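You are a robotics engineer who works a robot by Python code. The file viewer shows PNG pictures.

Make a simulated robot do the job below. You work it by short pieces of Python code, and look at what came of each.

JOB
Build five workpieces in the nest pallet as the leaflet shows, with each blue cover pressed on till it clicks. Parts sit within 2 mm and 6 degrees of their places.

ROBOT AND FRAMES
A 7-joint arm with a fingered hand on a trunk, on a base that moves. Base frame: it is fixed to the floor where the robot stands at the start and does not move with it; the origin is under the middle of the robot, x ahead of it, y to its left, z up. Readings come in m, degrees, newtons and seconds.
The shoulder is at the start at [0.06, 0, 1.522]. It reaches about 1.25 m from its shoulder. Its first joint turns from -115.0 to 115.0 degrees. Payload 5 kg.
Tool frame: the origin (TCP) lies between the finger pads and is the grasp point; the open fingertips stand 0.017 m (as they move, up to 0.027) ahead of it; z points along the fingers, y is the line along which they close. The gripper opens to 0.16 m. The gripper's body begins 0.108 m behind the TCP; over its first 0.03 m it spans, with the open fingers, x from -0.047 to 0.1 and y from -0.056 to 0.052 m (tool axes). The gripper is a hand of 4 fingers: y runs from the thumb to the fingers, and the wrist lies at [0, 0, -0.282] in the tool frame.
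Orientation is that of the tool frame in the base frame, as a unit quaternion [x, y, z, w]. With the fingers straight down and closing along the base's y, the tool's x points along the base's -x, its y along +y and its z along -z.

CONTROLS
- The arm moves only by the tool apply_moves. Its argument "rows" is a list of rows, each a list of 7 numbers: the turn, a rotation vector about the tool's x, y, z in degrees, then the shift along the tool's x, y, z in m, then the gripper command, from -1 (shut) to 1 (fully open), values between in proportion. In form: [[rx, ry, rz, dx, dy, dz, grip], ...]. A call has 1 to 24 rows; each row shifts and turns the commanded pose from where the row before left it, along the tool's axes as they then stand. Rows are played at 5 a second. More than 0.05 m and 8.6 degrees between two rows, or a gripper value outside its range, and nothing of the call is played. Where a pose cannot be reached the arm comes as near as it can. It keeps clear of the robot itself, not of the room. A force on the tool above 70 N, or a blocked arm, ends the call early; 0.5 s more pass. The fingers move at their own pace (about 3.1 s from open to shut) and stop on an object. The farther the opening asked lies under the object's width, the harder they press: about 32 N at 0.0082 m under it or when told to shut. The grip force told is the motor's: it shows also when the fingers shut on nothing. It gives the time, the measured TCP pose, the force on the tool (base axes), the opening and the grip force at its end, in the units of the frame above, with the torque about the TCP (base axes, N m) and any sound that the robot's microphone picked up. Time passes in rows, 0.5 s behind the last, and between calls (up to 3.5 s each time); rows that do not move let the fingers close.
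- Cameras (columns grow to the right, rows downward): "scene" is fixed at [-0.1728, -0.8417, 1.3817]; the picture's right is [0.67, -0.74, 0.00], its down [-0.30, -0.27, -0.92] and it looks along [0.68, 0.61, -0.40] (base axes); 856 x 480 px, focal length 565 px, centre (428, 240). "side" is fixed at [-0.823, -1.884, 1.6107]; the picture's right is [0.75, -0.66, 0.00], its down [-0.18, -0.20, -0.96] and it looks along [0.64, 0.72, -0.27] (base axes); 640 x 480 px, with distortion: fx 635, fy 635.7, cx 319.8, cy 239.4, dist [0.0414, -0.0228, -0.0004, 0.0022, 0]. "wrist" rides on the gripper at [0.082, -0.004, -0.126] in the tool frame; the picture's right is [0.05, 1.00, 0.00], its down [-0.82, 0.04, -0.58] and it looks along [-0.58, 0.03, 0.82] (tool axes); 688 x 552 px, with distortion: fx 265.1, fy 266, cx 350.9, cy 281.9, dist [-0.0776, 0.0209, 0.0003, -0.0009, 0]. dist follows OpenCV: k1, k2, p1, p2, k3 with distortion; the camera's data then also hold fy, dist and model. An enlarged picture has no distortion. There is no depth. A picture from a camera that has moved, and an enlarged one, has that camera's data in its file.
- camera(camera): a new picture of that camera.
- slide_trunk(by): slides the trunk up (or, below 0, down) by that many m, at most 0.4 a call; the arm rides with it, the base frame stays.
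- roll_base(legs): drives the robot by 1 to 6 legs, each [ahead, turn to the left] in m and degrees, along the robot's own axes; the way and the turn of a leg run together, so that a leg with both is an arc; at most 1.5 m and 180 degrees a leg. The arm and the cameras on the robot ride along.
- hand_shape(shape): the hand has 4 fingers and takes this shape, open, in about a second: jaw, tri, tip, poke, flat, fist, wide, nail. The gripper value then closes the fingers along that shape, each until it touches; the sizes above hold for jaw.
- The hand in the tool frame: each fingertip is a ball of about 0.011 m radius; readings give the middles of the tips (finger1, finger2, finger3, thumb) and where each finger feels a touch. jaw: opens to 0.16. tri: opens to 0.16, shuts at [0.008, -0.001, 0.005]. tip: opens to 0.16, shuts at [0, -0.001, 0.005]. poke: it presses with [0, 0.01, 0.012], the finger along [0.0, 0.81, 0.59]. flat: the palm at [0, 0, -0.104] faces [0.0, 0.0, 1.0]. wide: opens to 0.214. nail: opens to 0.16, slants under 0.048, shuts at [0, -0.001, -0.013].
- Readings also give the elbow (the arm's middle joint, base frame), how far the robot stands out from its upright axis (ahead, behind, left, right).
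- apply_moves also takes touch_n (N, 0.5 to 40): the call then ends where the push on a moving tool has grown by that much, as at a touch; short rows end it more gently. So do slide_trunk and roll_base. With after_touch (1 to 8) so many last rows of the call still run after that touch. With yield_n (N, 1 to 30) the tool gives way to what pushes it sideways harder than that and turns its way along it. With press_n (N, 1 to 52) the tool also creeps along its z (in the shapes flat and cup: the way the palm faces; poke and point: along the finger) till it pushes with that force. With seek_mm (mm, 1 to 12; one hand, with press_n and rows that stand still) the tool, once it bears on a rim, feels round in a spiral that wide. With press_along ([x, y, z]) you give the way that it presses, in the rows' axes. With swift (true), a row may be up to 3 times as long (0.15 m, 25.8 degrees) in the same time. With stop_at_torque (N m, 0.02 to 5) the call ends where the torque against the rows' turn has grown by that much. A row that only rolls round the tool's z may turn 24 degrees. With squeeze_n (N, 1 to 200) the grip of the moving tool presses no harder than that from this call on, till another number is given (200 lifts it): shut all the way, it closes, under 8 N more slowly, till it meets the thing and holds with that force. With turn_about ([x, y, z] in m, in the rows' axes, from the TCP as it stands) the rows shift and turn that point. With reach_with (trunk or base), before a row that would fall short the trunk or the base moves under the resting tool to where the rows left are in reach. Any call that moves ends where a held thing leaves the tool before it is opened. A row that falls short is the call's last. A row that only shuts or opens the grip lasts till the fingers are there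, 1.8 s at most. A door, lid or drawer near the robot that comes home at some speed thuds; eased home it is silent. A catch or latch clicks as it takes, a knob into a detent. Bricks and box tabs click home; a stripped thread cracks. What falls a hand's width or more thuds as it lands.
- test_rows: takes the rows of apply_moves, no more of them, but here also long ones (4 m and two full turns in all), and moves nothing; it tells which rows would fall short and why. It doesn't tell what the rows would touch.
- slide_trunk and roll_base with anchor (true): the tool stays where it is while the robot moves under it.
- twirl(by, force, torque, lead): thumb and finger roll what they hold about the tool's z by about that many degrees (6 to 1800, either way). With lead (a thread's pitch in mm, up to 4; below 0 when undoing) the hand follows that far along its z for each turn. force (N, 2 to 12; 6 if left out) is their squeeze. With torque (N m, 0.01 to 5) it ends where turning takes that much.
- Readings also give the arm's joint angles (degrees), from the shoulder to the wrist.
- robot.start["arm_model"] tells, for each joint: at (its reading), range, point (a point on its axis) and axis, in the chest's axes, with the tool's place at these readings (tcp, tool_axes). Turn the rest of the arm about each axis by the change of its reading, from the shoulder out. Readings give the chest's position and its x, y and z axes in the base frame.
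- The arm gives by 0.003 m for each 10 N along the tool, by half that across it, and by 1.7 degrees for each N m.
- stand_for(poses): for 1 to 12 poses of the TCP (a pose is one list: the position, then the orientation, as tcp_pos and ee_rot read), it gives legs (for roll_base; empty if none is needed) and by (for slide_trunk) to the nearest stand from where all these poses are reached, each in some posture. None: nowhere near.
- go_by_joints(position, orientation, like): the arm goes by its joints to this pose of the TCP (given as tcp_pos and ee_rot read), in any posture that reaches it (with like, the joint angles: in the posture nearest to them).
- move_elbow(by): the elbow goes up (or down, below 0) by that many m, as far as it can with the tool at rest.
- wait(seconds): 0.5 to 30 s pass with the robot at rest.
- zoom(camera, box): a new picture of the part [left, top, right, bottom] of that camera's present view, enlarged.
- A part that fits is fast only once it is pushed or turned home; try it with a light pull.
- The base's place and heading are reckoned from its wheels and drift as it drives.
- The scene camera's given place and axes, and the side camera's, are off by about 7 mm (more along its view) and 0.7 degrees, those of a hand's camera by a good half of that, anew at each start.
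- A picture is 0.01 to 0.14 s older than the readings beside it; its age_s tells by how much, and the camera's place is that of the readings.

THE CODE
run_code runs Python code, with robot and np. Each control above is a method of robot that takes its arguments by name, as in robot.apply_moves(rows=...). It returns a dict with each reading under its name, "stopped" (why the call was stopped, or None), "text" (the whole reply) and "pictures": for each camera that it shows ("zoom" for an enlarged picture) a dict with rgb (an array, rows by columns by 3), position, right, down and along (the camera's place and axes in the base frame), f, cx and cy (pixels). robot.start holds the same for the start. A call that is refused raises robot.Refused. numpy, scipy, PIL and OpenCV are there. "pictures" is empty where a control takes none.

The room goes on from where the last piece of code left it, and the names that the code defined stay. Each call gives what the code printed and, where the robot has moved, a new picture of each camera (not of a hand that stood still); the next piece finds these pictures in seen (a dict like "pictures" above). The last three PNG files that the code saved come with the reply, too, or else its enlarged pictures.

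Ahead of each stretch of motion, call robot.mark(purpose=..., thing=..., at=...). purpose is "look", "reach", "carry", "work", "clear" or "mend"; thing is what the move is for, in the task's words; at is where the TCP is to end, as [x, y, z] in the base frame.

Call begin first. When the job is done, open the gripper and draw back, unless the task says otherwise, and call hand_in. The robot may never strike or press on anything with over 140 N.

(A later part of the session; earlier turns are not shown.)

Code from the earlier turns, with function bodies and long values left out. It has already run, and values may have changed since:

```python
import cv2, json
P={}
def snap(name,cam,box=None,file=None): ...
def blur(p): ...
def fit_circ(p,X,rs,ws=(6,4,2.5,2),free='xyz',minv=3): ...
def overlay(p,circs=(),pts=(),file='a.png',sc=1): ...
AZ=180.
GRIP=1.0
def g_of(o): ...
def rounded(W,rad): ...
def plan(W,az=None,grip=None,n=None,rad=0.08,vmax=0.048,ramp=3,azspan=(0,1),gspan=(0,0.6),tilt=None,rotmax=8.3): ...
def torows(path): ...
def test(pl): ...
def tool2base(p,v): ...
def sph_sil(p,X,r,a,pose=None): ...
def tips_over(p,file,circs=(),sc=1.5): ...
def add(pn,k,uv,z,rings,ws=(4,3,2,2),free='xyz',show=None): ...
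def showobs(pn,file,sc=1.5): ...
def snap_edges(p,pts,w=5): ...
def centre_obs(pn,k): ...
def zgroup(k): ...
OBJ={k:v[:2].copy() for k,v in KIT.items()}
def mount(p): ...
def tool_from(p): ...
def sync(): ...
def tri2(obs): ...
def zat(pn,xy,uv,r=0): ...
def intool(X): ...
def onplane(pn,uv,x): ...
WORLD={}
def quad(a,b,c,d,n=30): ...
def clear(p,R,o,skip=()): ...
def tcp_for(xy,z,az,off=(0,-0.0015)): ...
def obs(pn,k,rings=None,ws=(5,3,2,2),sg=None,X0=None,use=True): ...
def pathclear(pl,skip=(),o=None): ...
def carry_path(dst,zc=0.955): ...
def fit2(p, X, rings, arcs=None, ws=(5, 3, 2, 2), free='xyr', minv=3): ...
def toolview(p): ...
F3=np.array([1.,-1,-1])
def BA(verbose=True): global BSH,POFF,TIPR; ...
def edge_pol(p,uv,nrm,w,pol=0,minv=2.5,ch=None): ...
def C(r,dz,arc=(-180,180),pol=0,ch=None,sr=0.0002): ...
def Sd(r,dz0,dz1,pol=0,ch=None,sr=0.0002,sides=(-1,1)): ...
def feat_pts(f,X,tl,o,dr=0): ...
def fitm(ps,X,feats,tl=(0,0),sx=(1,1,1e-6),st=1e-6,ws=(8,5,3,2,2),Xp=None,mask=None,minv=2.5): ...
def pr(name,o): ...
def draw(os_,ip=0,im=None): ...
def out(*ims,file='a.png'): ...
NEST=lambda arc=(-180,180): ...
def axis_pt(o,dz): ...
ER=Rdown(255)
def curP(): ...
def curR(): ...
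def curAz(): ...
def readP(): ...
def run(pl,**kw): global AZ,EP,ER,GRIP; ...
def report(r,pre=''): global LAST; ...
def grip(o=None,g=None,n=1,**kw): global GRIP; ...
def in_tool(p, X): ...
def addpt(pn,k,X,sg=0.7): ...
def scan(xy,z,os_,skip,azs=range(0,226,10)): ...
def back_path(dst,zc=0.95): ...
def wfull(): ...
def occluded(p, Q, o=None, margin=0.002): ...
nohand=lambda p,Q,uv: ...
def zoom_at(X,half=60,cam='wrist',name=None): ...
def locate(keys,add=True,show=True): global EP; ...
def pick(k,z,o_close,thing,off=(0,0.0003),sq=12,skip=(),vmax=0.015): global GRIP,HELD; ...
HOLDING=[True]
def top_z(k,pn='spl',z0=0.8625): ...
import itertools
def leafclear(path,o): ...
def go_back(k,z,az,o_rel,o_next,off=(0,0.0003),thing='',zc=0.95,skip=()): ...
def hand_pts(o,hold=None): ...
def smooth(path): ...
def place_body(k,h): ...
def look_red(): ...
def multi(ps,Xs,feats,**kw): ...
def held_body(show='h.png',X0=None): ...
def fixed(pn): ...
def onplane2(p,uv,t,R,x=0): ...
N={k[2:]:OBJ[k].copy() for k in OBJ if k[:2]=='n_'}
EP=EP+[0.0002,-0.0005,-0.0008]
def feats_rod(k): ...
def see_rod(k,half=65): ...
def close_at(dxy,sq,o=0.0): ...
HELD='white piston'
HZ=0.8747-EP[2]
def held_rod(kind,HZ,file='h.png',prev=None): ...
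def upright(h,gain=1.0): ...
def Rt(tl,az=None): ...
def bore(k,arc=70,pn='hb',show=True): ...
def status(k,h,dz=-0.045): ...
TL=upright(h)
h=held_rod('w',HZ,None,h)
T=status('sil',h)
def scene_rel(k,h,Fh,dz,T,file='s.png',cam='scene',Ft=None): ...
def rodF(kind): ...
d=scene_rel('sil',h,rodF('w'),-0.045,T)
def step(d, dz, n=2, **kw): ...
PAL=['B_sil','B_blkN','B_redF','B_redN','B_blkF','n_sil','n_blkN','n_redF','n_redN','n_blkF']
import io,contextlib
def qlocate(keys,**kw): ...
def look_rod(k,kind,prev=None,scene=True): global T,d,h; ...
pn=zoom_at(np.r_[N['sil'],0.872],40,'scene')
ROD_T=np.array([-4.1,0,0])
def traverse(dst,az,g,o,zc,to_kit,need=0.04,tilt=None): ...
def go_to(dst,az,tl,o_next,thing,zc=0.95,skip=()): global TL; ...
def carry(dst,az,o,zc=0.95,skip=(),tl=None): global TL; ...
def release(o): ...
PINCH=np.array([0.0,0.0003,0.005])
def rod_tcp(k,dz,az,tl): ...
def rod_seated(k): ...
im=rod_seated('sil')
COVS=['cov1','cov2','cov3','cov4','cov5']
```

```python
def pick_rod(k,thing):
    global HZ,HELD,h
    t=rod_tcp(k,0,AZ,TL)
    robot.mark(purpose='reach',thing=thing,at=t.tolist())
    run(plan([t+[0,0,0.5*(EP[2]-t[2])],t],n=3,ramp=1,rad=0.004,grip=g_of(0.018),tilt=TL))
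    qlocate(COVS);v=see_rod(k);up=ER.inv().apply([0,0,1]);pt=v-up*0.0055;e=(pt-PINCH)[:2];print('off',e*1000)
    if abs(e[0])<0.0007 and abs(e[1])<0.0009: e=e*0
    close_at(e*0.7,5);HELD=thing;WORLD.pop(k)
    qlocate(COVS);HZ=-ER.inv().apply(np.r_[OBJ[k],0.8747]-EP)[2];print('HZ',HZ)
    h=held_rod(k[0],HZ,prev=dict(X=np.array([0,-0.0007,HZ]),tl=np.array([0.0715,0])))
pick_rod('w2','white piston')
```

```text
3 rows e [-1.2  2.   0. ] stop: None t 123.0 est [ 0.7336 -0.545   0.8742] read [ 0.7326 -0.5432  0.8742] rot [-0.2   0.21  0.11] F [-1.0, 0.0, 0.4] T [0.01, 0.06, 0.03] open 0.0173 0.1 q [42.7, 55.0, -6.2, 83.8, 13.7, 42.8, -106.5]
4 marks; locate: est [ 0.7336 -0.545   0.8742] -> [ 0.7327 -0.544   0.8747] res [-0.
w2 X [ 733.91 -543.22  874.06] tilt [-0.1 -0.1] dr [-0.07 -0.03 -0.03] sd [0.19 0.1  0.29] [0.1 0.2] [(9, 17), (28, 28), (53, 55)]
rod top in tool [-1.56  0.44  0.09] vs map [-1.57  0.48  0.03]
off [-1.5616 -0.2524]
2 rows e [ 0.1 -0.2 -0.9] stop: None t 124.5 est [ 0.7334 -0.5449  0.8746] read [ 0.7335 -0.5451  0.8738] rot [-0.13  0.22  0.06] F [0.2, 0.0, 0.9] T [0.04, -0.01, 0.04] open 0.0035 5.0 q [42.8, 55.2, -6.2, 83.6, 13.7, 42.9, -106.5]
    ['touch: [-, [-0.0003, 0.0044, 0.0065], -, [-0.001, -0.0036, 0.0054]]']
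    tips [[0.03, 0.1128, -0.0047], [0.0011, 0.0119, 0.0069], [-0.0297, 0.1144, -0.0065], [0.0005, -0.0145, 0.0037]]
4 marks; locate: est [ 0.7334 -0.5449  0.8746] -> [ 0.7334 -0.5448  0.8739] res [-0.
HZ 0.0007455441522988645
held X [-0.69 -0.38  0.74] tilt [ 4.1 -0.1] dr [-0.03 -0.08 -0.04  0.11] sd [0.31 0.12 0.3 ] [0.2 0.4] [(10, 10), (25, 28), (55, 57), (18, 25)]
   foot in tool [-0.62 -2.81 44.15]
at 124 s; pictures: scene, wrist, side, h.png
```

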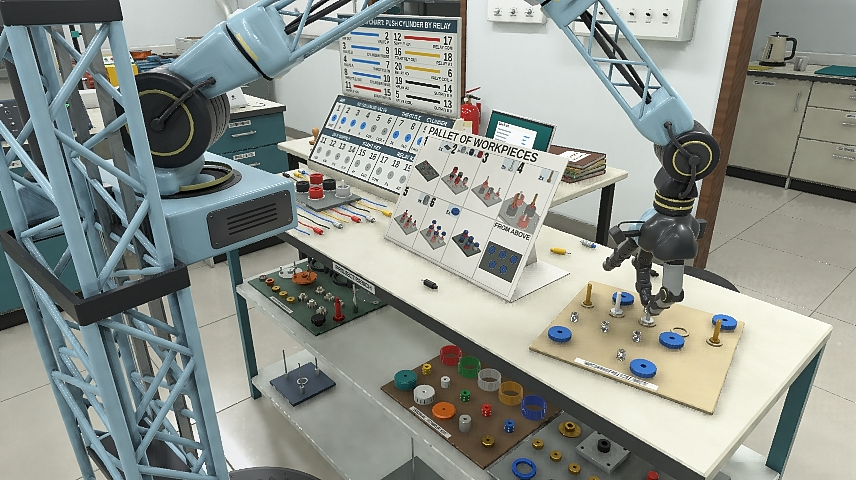

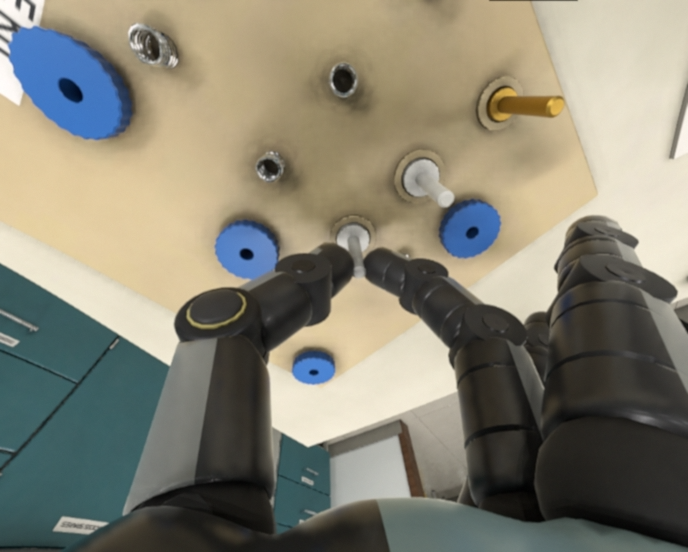

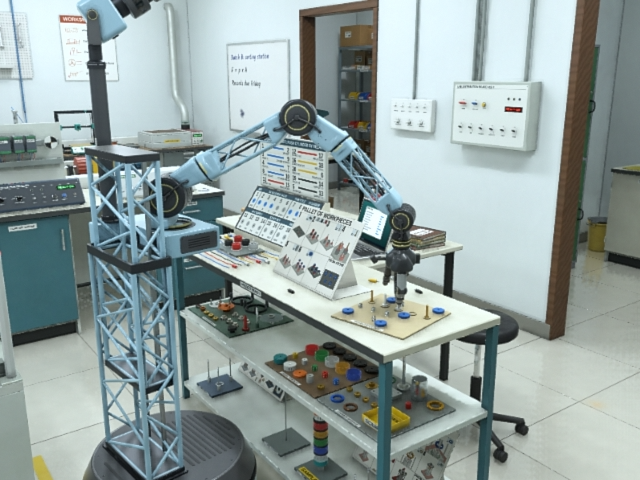

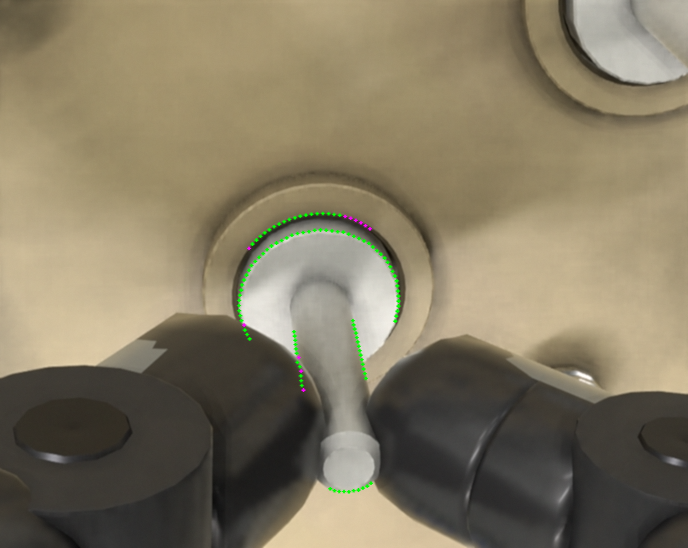

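```python
def rod_over(k,az,dz=0.005):
    return np.r_[N[k],0.8636+dz]-Rt(TL,az).apply(axis_pt(h,-0.045)*F3)
r=carry(rod_over('redN',230),230,0.008,zc=0.962)
ds=look_rod('redN','w',h)
```

```text
path 1.175 via [0.56, -0.45] [0.66, 0.13] (0.18, 0.82) fixture clearance 0.0438
clearance (np.float64(24.1), 'sp5')
24 rows swift e [0.6 0.2 4. ] stop: None t 129.8 est [0.7494 0.4409 0.9167] read [0.7494 0.4409 0.9168] rot [0.05 0.02 0.05] F [0.3, -0.3, -0.9] T [-0.02, -0.01, 0.01] open 0.0031 2.8 q [-27.1, 47.8, 13.6, 94.5, -9.5, 39.8, -96.1]
    ['touch: [-, [-0.001, 0.0046, 0.006], -, [-0.0011, -0.0037, 0.005]]']
    tips [[0.0305, 0.1091, -0.002], [-0.0004, 0.0115, 0.0075], [-0.0298, 0.1086, -0.003], [0.0005, -0.0145, 0.0037]]
held X [-1.33 -0.1   0.77] tilt [ 4.5 -0. ] dr [-0.05 -0.04 -0.06  0.3 ] sd [0.32 0.13 0.3 ] [0.2 0.4] [(10, 10), (16, 28), (48, 57), (24, 25)]
   foot in tool [-1.31 -3.42 44.09]
6 marks; locate: est [0.7494 0.4409 0.9167] -> [0.7494 0.442  0.9168] res [ 0.5   0.
bore redN X [749.06 441.33 863.6 ] tilt [-0.  0.] dr [ 0.01  0.32 -0.07] sd [0.05 0.07 0.  ] [0. 0.] [(50, 50), (26, 35), (22, 27)]
foot-target mm [1.42 1.41 9.02] in tool [-1.99  0.47 -9.01] lean deg [-0.3  0.3]
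scene: target [(27, 42), (30, 30), (28, 28)] [ 0.3 -0.2 -0.2] held [(28, 28), (24, 24), (26, 28), (0, 30), (27, 30)] -> foot-target [1.63 1.67 8.3 ] px res [-0.6 -0.1]
at 130 s; pictures: scene, wrist, side, h.png, s.png
```

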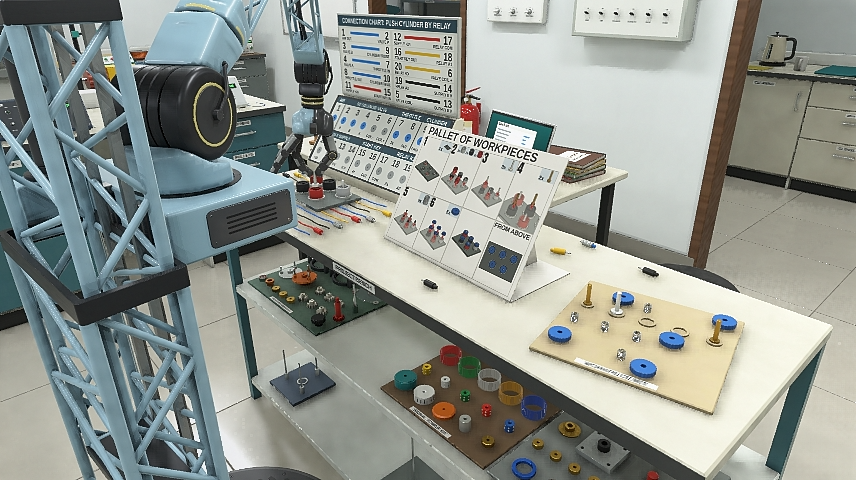

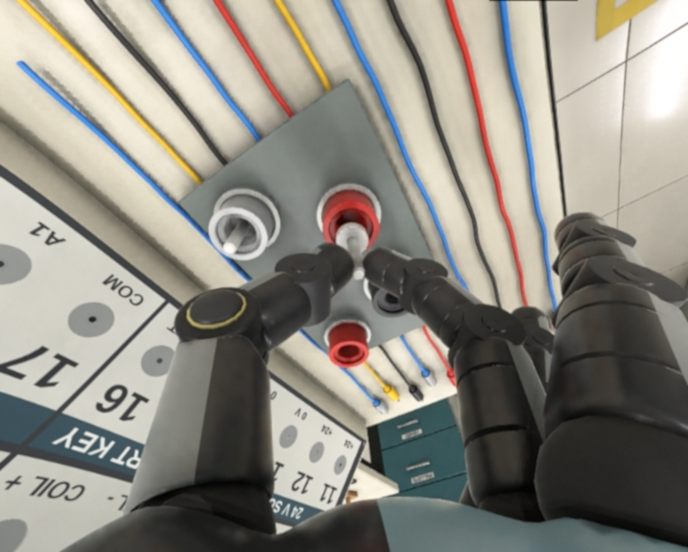

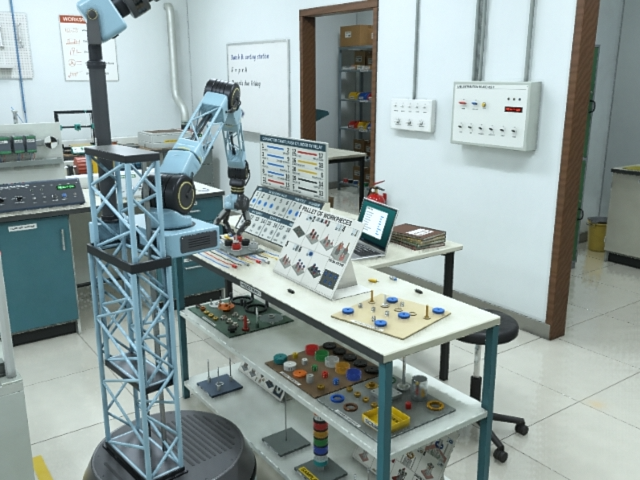

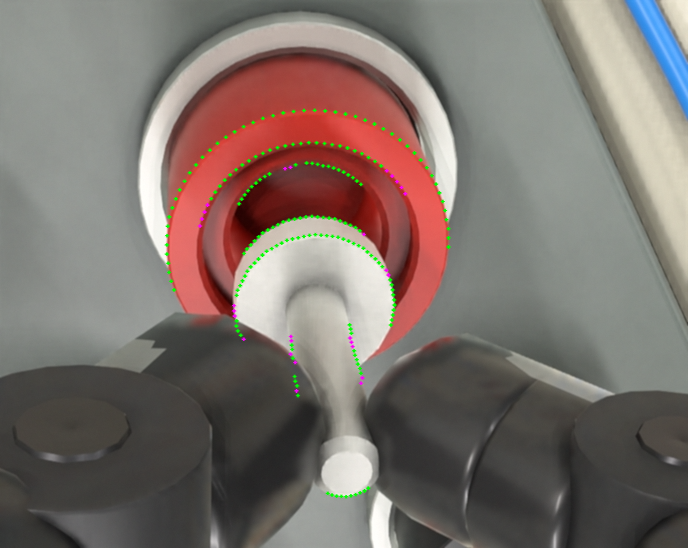

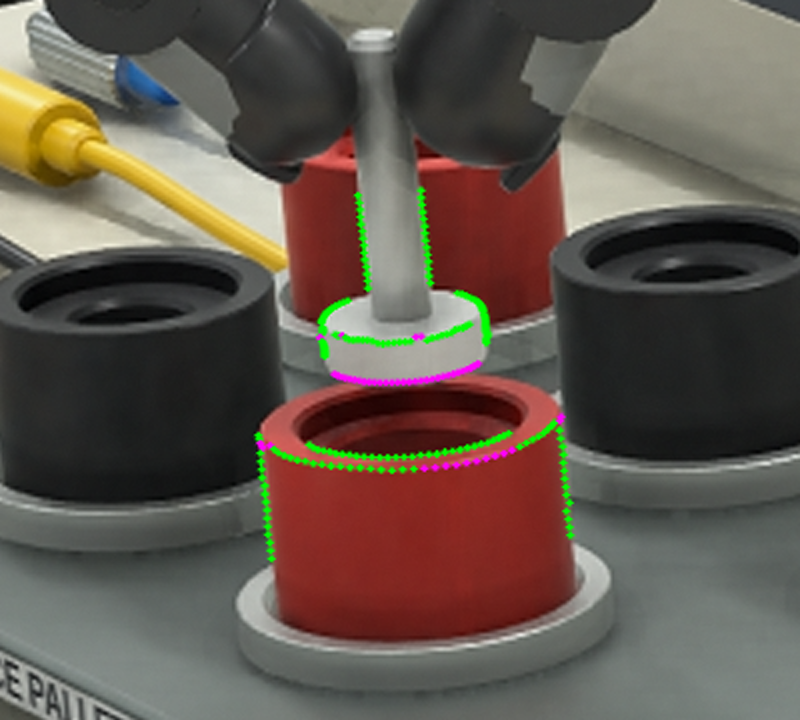

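```python
r=step((d+ds)/2,-0.0020,n=3)
look_rod('redN','w',h,False)
```

```text
3 rows e [ 0.4 -2.  -1.5] stop: None t 130.9 est [0.7479 0.4402 0.906 ] read [0.7483 0.4384 0.9047] rot [ 0.   -0.08  0.06] F [0.6, 0.8, 0.1] T [0.05, 0.04, 0.02] open 0.0031 2.2 q [-27.1, 48.6, 13.5, 94.8, -9.8, 38.7, -96.0]
    ['touch: [-, [-0.0013, 0.0034, 0.0062], -, [-0.0008, -0.0039, 0.0047]]']
held X [-1.31 -0.22  0.76] tilt [ 4.6 -0. ] dr [-0.04 -0.1  -0.05  0.23] sd [0.32 0.13 0.3 ] [0.2 0.4] [(10, 10), (16, 28), (49, 57), (25, 25)]
   foot in tool [-1.28 -3.42 44.1 ]
5 marks; locate: est [0.7479 0.4402 0.906 ] -> [0.7482 0.4397 0.9048] res [ 0.35  0.
bore redN X [749.12 441.25 863.6 ] tilt [-0.  0.] dr [-0.02  0.26 -0.03] sd [0.06 0.07 0.  ] [0. 0.] [(45, 50), (22, 35), (14, 27)]
foot-target mm [ 0.19 -0.74 -3.05] in tool [ 0.45 -0.84  3.  ] lean deg [-0.4  0.4]
at 131 s; pictures: scene, wrist, side, h.png
```

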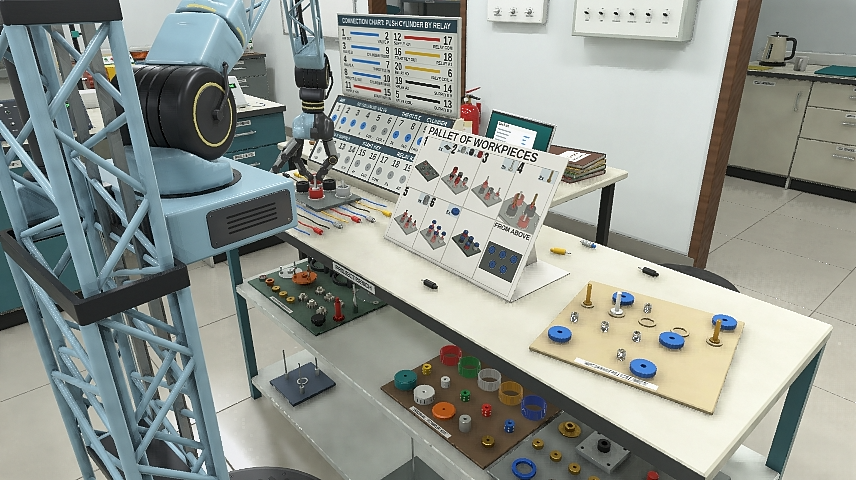

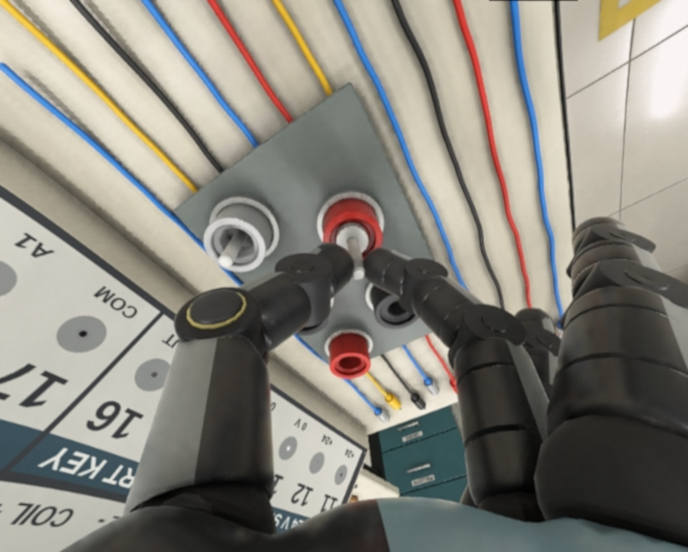

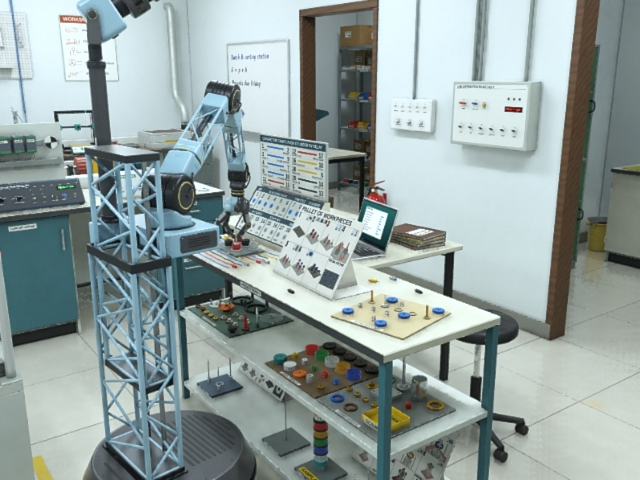

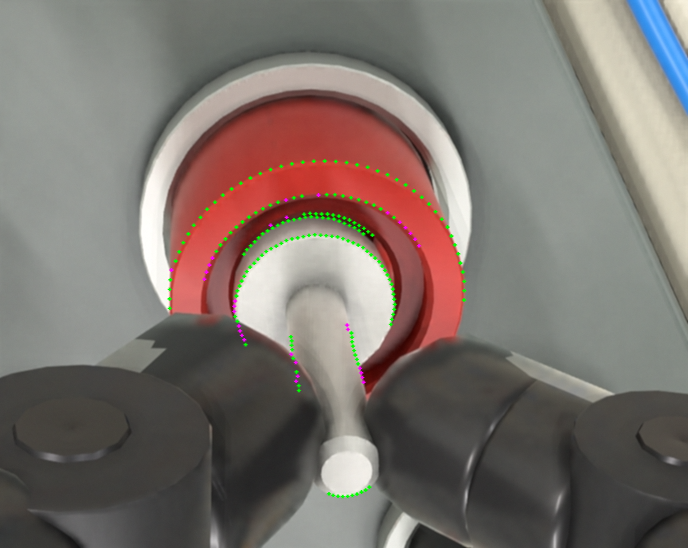

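```python
def insert_rod(k,d,bias=(-0.0001,0.0002)):
    t=EP+np.r_[-d[:2]+bias,0];zf=0.8837-HZ+0.0012
    path,az=plan([np.r_[t[:2],EP[2]-0.0006],np.r_[t[:2],zf]],vmax=0.004,ramp=2.5,tilt=TL,rad=0.0005)
    r=run((path,az),touch_n=3.5)
    snap('pl','wrist',[298,180,418,290]);pn=zoom_at(np.r_[N[k],0.872],40,'scene');out(P['pl']['rgb'],P[pn]['rgb'])
insert_rod('redN',d)
```

```text
8 rows e [-0.2  0.  -0.9] stop: None t 133.0 est [0.7479 0.4406 0.884 ] read [0.7477 0.4406 0.8832] rot [-0.03 -0.09  0.09] F [0.4, -0.2, -0.5] T [0.03, -0.03, -0.02] open 0.0031 2.9 q [-27.4, 50.4, 13.2, 94.5, -10.2, 37.2, -95.7]
    ['touch: [-, [-0.0016, 0.003, 0.0062], -, [-0.0014, -0.0051, 0.0058]]']
at 133 s; pictures: scene, wrist, side, a.png
```

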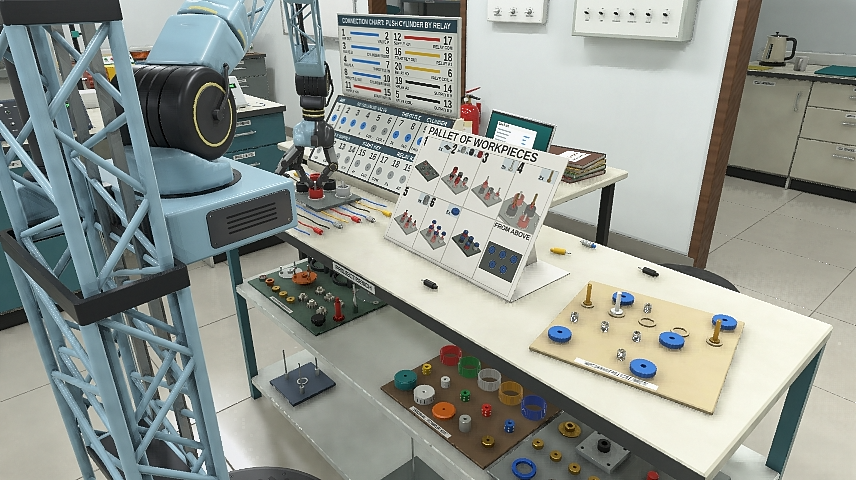

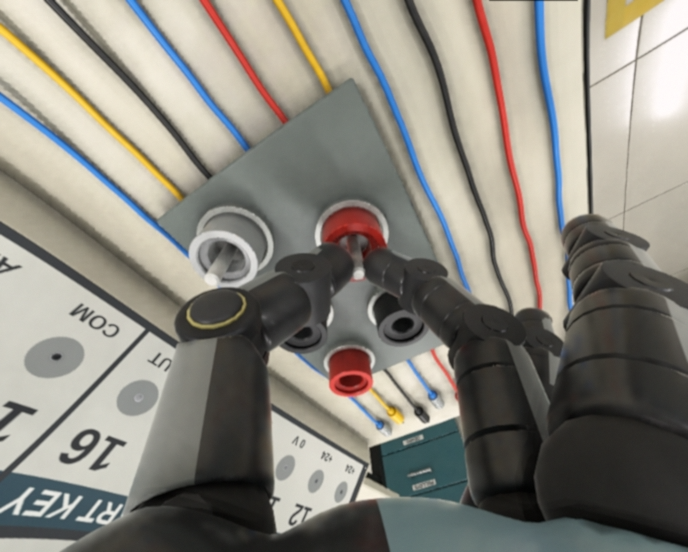

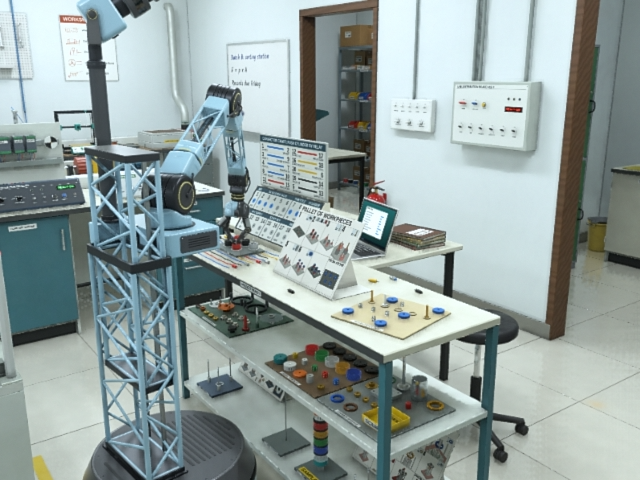

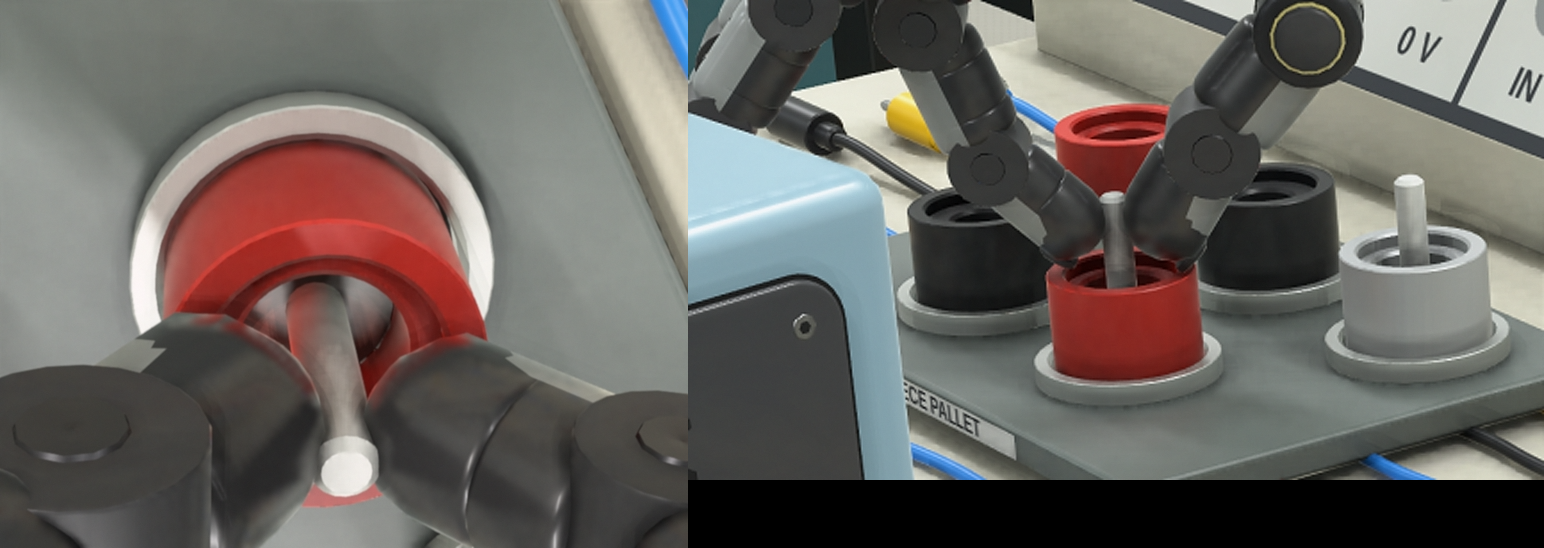

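```python
PINCH=np.array([0.0003,0.0002,0.005])
release(0.020);WORLD['R_redN']=(N['redN'],0.004,0.884)
r=go_to(rod_tcp('w1',0.012,140,ROD_T),140,ROD_T,0.024,'white piston',skip=['R_redN','B_redN','w1'])
im=rod_seated('redN');qlocate(COVS);v=see_rod('w1');out(im)
```

```text
grip stop: None t 134.7 est [0.7479 0.4406 0.884 ] read [0.7479 0.4406 0.8832] rot [-0.03 -0.12  0.09] F [0.1, 0.5, 0.5] T [0.01, -0.02, -0.03] open 0.0219 0.1 q [-27.4, 50.4, 13.2, 94.5, -10.2, 37.2, -95.7]
    ['mean force: [-0.15, 0.08, 0.19]']
    tips [[0.0296, 0.1236, -0.0139], [-0.0001, 0.0203, 0.0069], [-0.0297, 0.1241, -0.0137], [0.0004, -0.0235, 0.0038]]
path 1.155 via [0.66, 0.13] [0.53, -0.45] (0.35, 0.85) fixture clearance 0.0418
clearance (np.float64(24.3), 'ring_redN')
24 rows swift e [-1.2 -0.3 -1.4] stop: None t 139.9 est [ 0.726  -0.49    0.8848] read [ 0.726  -0.49    0.8848] rot [ 0.04 -0.15 -0.18] F [0.2, -0.4, -0.2] T [-0.01, 0.01, 0.04] open 0.0247 0.1 q [40.9, 50.5, -4.6, 92.3, 12.4, 38.0, -103.8]
rod redN X [749.12 441.27 883.82] tilt [ 0.1 -0.6] dr [ 0.11  0.05 -0.08] sd [0.26 0.33 0.19] [1.5 1.2] [(28, 28), (9, 20), (15, 15)]
2 marks; locate: est [ 0.726  -0.49    0.8848] -> [ 0.7265 -0.4903  0.8852] res [-0.
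w1 X [ 726.8  -488.34  874.8 ] tilt [-0.  0.] dr [-0.01 -0.04 -0.03] sd [0.18 0.1  0.29] [0.1 0.2] [(17, 17), (26, 28), (55, 55)]
rod top in tool [ 0.29  0.62 10.58] vs map [ 0.18  0.62 10.57]
at 140 s; pictures: scene, wrist, side, h.png, a.png
```

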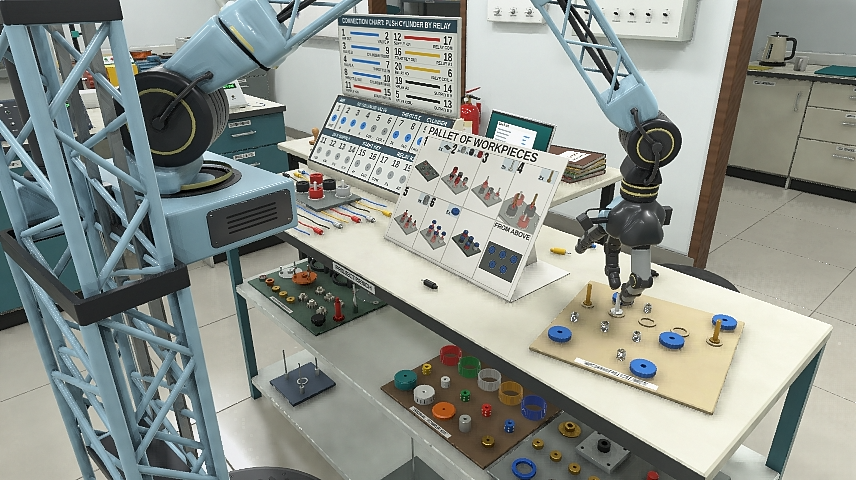

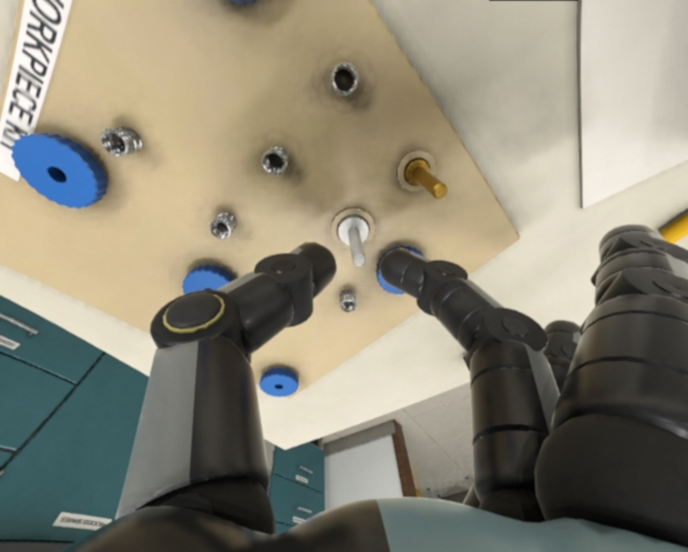

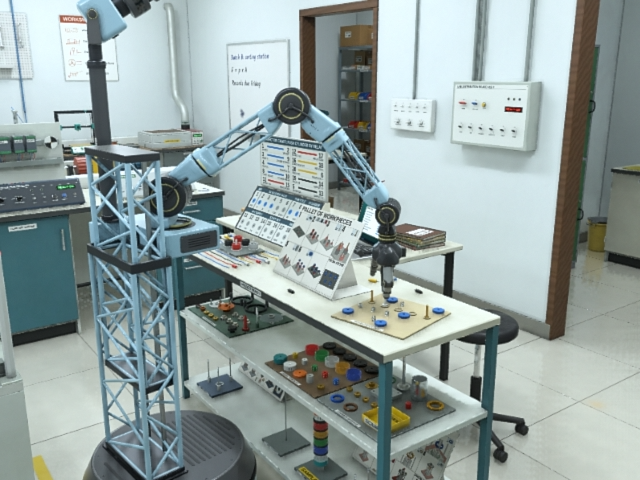

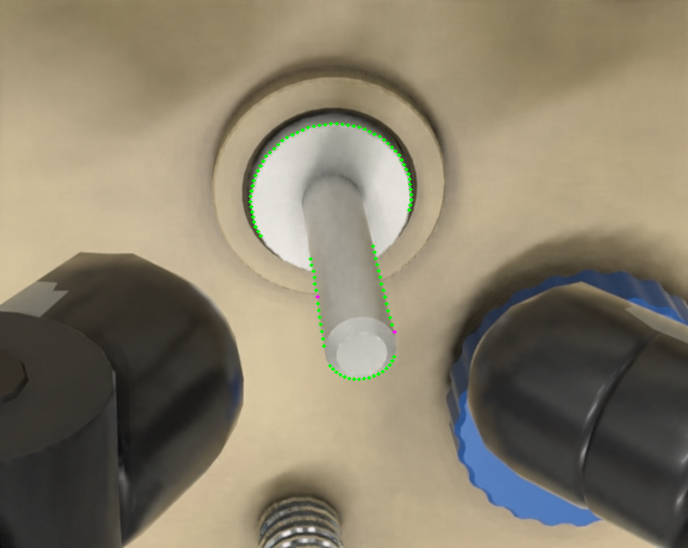

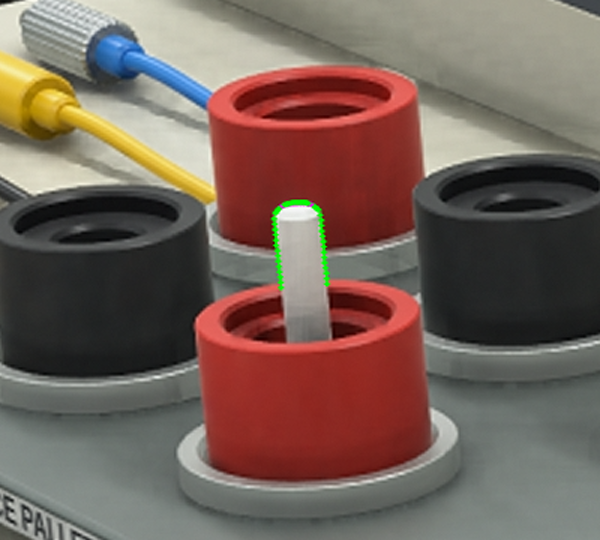

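```python
for k in ['sp1','sp2','sp3','sp4','sp5']: zoom_at(np.r_[OBJ[k],0.837],55,name='v140_'+k);P['v140_'+k]['EP']=EP.copy()
pick_rod('w1','white piston')
```

```text
3 rows e [-0.1 -0.2 -0.3] stop: None t 141.0 est [ 0.7272 -0.4897  0.8741] read [ 0.7271 -0.4899  0.8739] rot [-0.   -0.21 -0.22] F [0.0, -0.3, 0.4] T [0.02, -0.01, 0.01] open 0.0194 0.0 q [41.1, 51.6, -4.3, 92.1, 12.4, 37.2, -103.9]
2 marks; locate: est [ 0.7272 -0.4897  0.8741] -> [ 0.7269 -0.4908  0.8737] res [-0.
w1 X [ 728.05 -487.91  874.93] tilt [-0.1 -0. ] dr [-0.02 -0.03 -0.04] sd [0.19 0.1  0.29] [0.1 0.2] [(15, 17), (27, 28), (55, 55)]
rod top in tool [ 1.    1.61 -0.8 ] vs map [ 0.81  1.64 -0.84]
off [0.6978 1.02  ]
2 rows e [ 0.2 -0.  -0.3] stop: None t 142.7 est [ 0.727  -0.49    0.8738] read [ 0.7272 -0.49    0.8735] rot [ 0.   -0.22 -0.22] F [0.4, 0.0, 0.0] T [-0.01, 0.0, -0.01] open 0.0065 4.6 q [41.1, 51.6, -4.3, 92.0, 12.4, 37.2, -103.9]
    ['touch: [-, [0.001, 0.004, 0.0061], -, [0.0006, -0.004, 0.0037]]']
    tips [[0.0302, 0.1156, -0.0075], [0.0004, 0.0122, 0.0057], [-0.0298, 0.1148, -0.0069], [-0.0002, -0.0157, 0.0027]]
2 marks; locate: est [ 0.727  -0.49    0.8738] -> [ 0.7269 -0.4909  0.8734] res [-0.
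HZ 0.0011393056540636962
held X [0.66 0.29 1.09] tilt [ 2.1 -0.4] dr [ 0.04 -0.01  0.06 -0.38] sd [0.32 0.11 0.3 ] [0.2 0.4] [(10, 10), (27, 28), (56, 57), (25, 25)]
   foot in tool [ 0.94 -1.91 43.88]
at 143 s; pictures: scene, wrist, side, h.png
```

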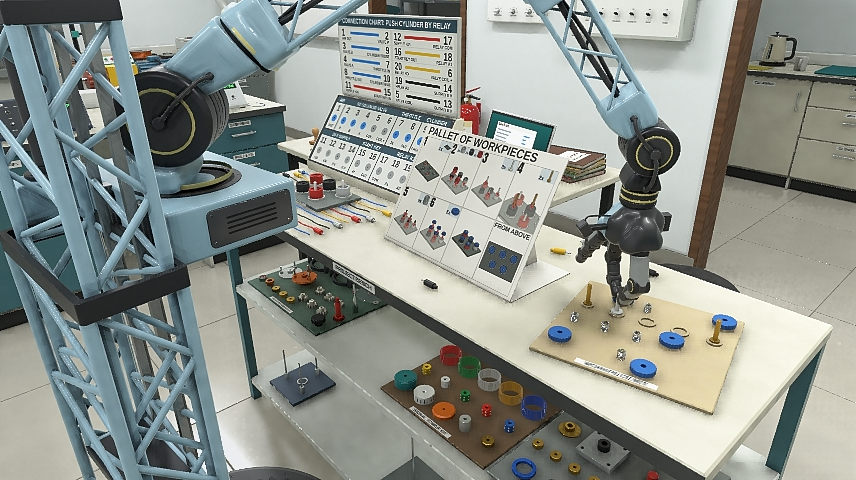

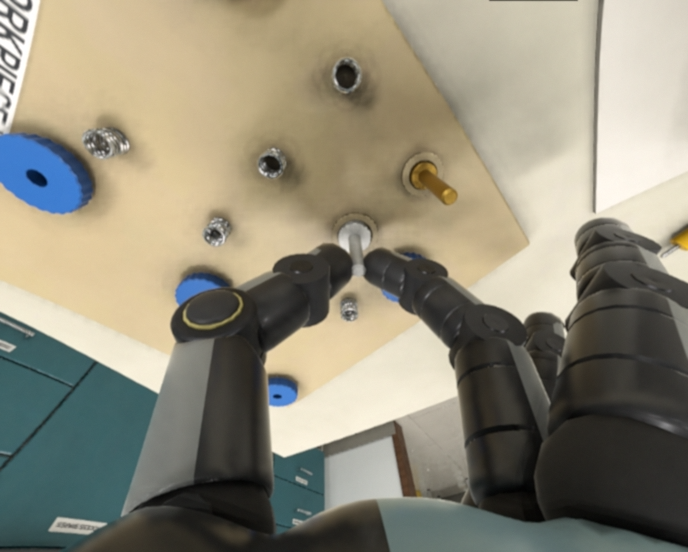

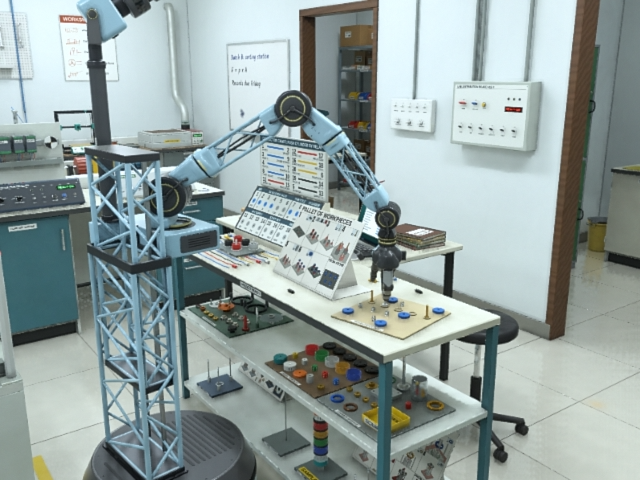

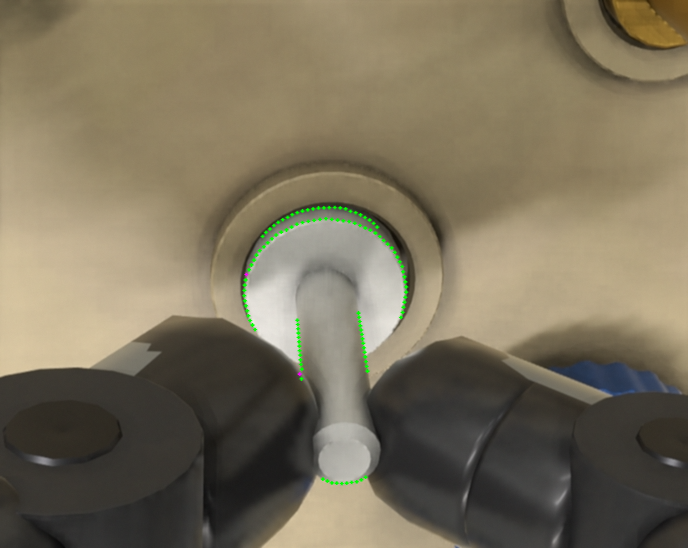

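```python
h['tl']=np.array([0.072,0]);h['X'][1]=-0.0004
r=carry(rod_over('redF',225),225,0.008,zc=0.962)
ds=look_rod('redF','w',None)
```

```text
path 1.289 via [0.56, -0.45] [0.59, 0.13] (0.15, 0.65) fixture clearance 0.0475
clearance (np.float64(24.5), 'cov4')
24 rows swift e [1.2 1.8 2.7] stop: None t 147.9 est [0.8326 0.5483 0.9151] read [0.8326 0.5483 0.9152] rot [-0.25  0.06  0.17] F [0.2, -0.3, -0.7] T [0.01, 0.04, 0.01] open 0.0043 4.8 q [-23.7, 62.9, 29.8, 67.7, -26.8, 56.4, -80.8]
    ['touch: [-, [0.0015, 0.0034, 0.0059], -, [-0.0001, -0.0042, 0.0047]]']
    tips [[0.0299, 0.1014, 0.0017], [-0.0002, 0.011, 0.0058], [-0.0312, 0.0995, 0.0025], [-0.0002, -0.0146, 0.0036]]
held X [0.36 0.1  1.16] tilt [ 4.7 -0.6] dr [-0.05 -0.1  -0.05  0.3 ] sd [0.31 0.12 0.3 ] [0.2 0.4] [(10, 10), (19, 28), (47, 57), (23, 25)]
   foot in tool [ 0.84 -3.78 43.68]
6 marks; locate: est [0.8326 0.5483 0.9151] -> [0.833  0.5493 0.917 ] res [-0.05 -0.
bore redF X [830.96 546.31 863.6 ] tilt [-0.  0.] dr [ 0.01  0.33 -0.05] sd [0.05 0.06 0.  ] [0. 0.] [(50, 50), (25, 35), (17, 27)]
foot-target mm [1.69 2.05 9.59] in tool [-2.65  0.94 -9.54] lean deg [0.  0.8]
scene: target [(32, 42), (30, 30), (28, 28)] [ 0.3 -0.2 -0.2] held [(24, 28), (17, 24), (25, 28), (6, 30), (26, 30)] -> foot-target [1.84 2.29 9.  ] px res [ 0.  -0.1]
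at 148 s; pictures: scene, wrist, side, h.png, s.png
```

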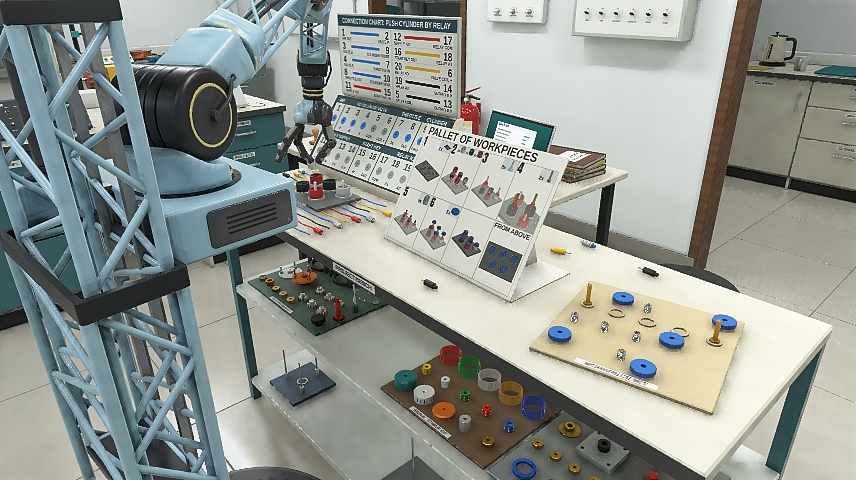

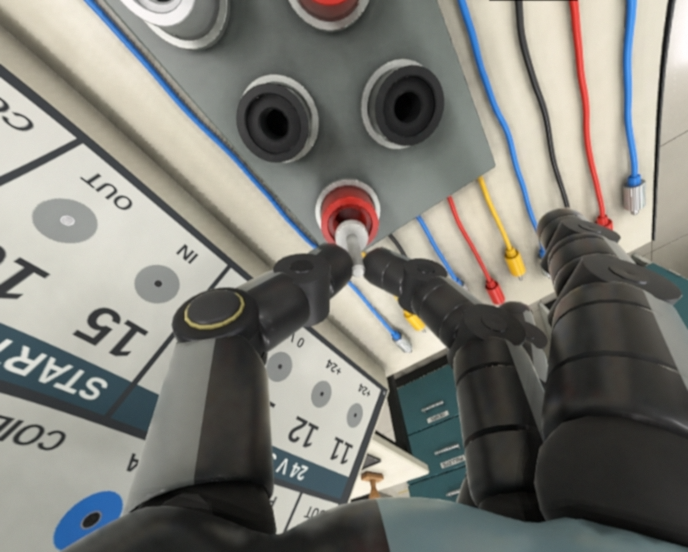

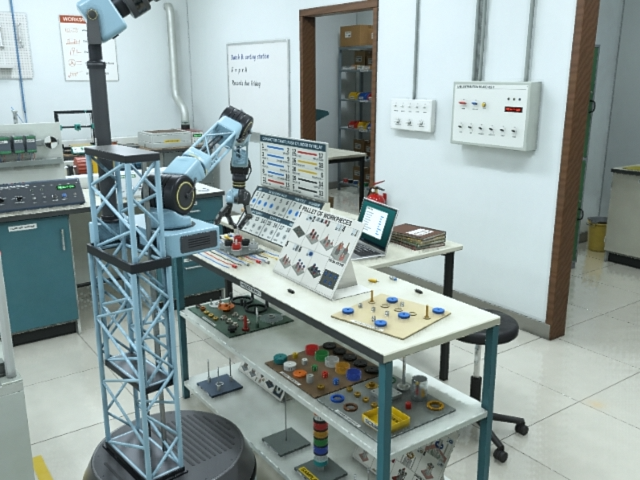

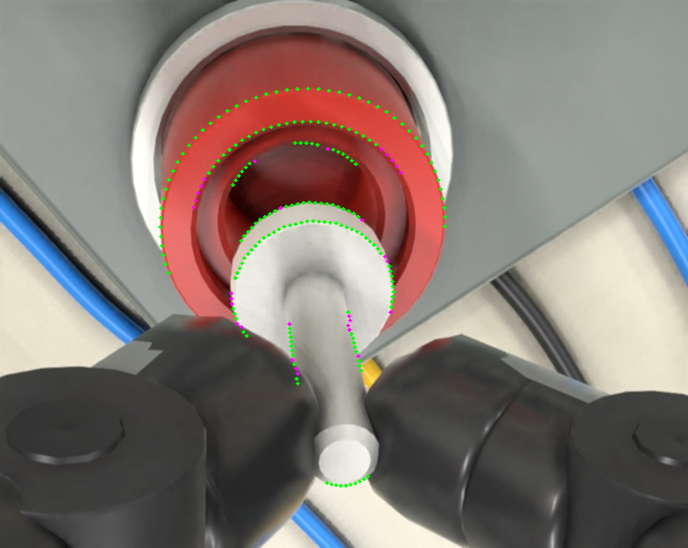

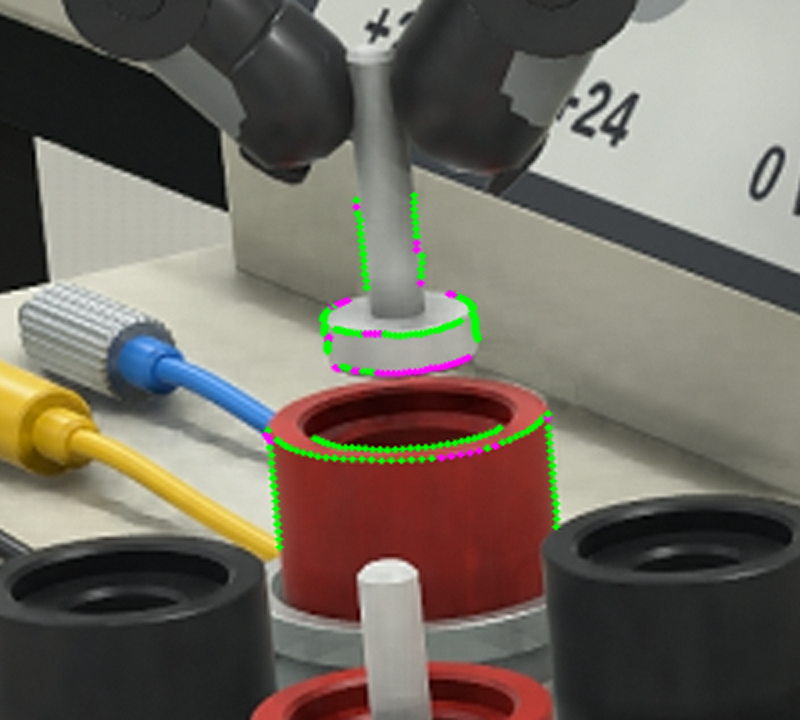

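```python
PINCH=np.array([0.0004,0.0001,0.005])
r=step((d+ds)/2-[-0.0001,0.0003,0],-0.0017,n=3)
look_rod('redF','w',h,False)
```

```text
3 rows e [-0.2  0.5 -2.8] stop: None t 148.9 est [0.8311 0.5475 0.9057] read [0.831  0.5479 0.9032] rot [-0.11 -0.13  0.08] F [0.0, -0.1, -0.3] T [0.02, -0.01, -0.01] open 0.0043 5.5 q [-23.7, 63.4, 29.5, 68.4, -27.0, 55.1, -80.6]
    ['touch: [-, [0.0009, 0.002, 0.0064], -, [-0.0004, -0.0051, 0.0061]]']
held X [0.34 0.06 1.16] tilt [ 4.8 -0.6] dr [-0.05 -0.08 -0.02  0.27] sd [0.31 0.13 0.3 ] [0.2 0.4] [(10, 10), (19, 28), (52, 57), (25, 25)]
   foot in tool [ 0.81 -3.82 43.68]
6 marks; locate: est [0.8311 0.5475 0.9057] -> [0.8309 0.5476 0.9048] res [-0.08 -0.
bore redF X [830.94 546.43 863.6 ] tilt [-0.  0.] dr [ 0.04  0.31 -0.04] sd [0.05 0.06 0.  ] [0. 0.] [(48, 50), (24, 35), (24, 27)]
foot-target mm [-0.17  0.23 -2.63] in tool [-0.04  0.09  2.65] lean deg [-0.1  0.9]
at 149 s; pictures: scene, wrist, side, h.png
```

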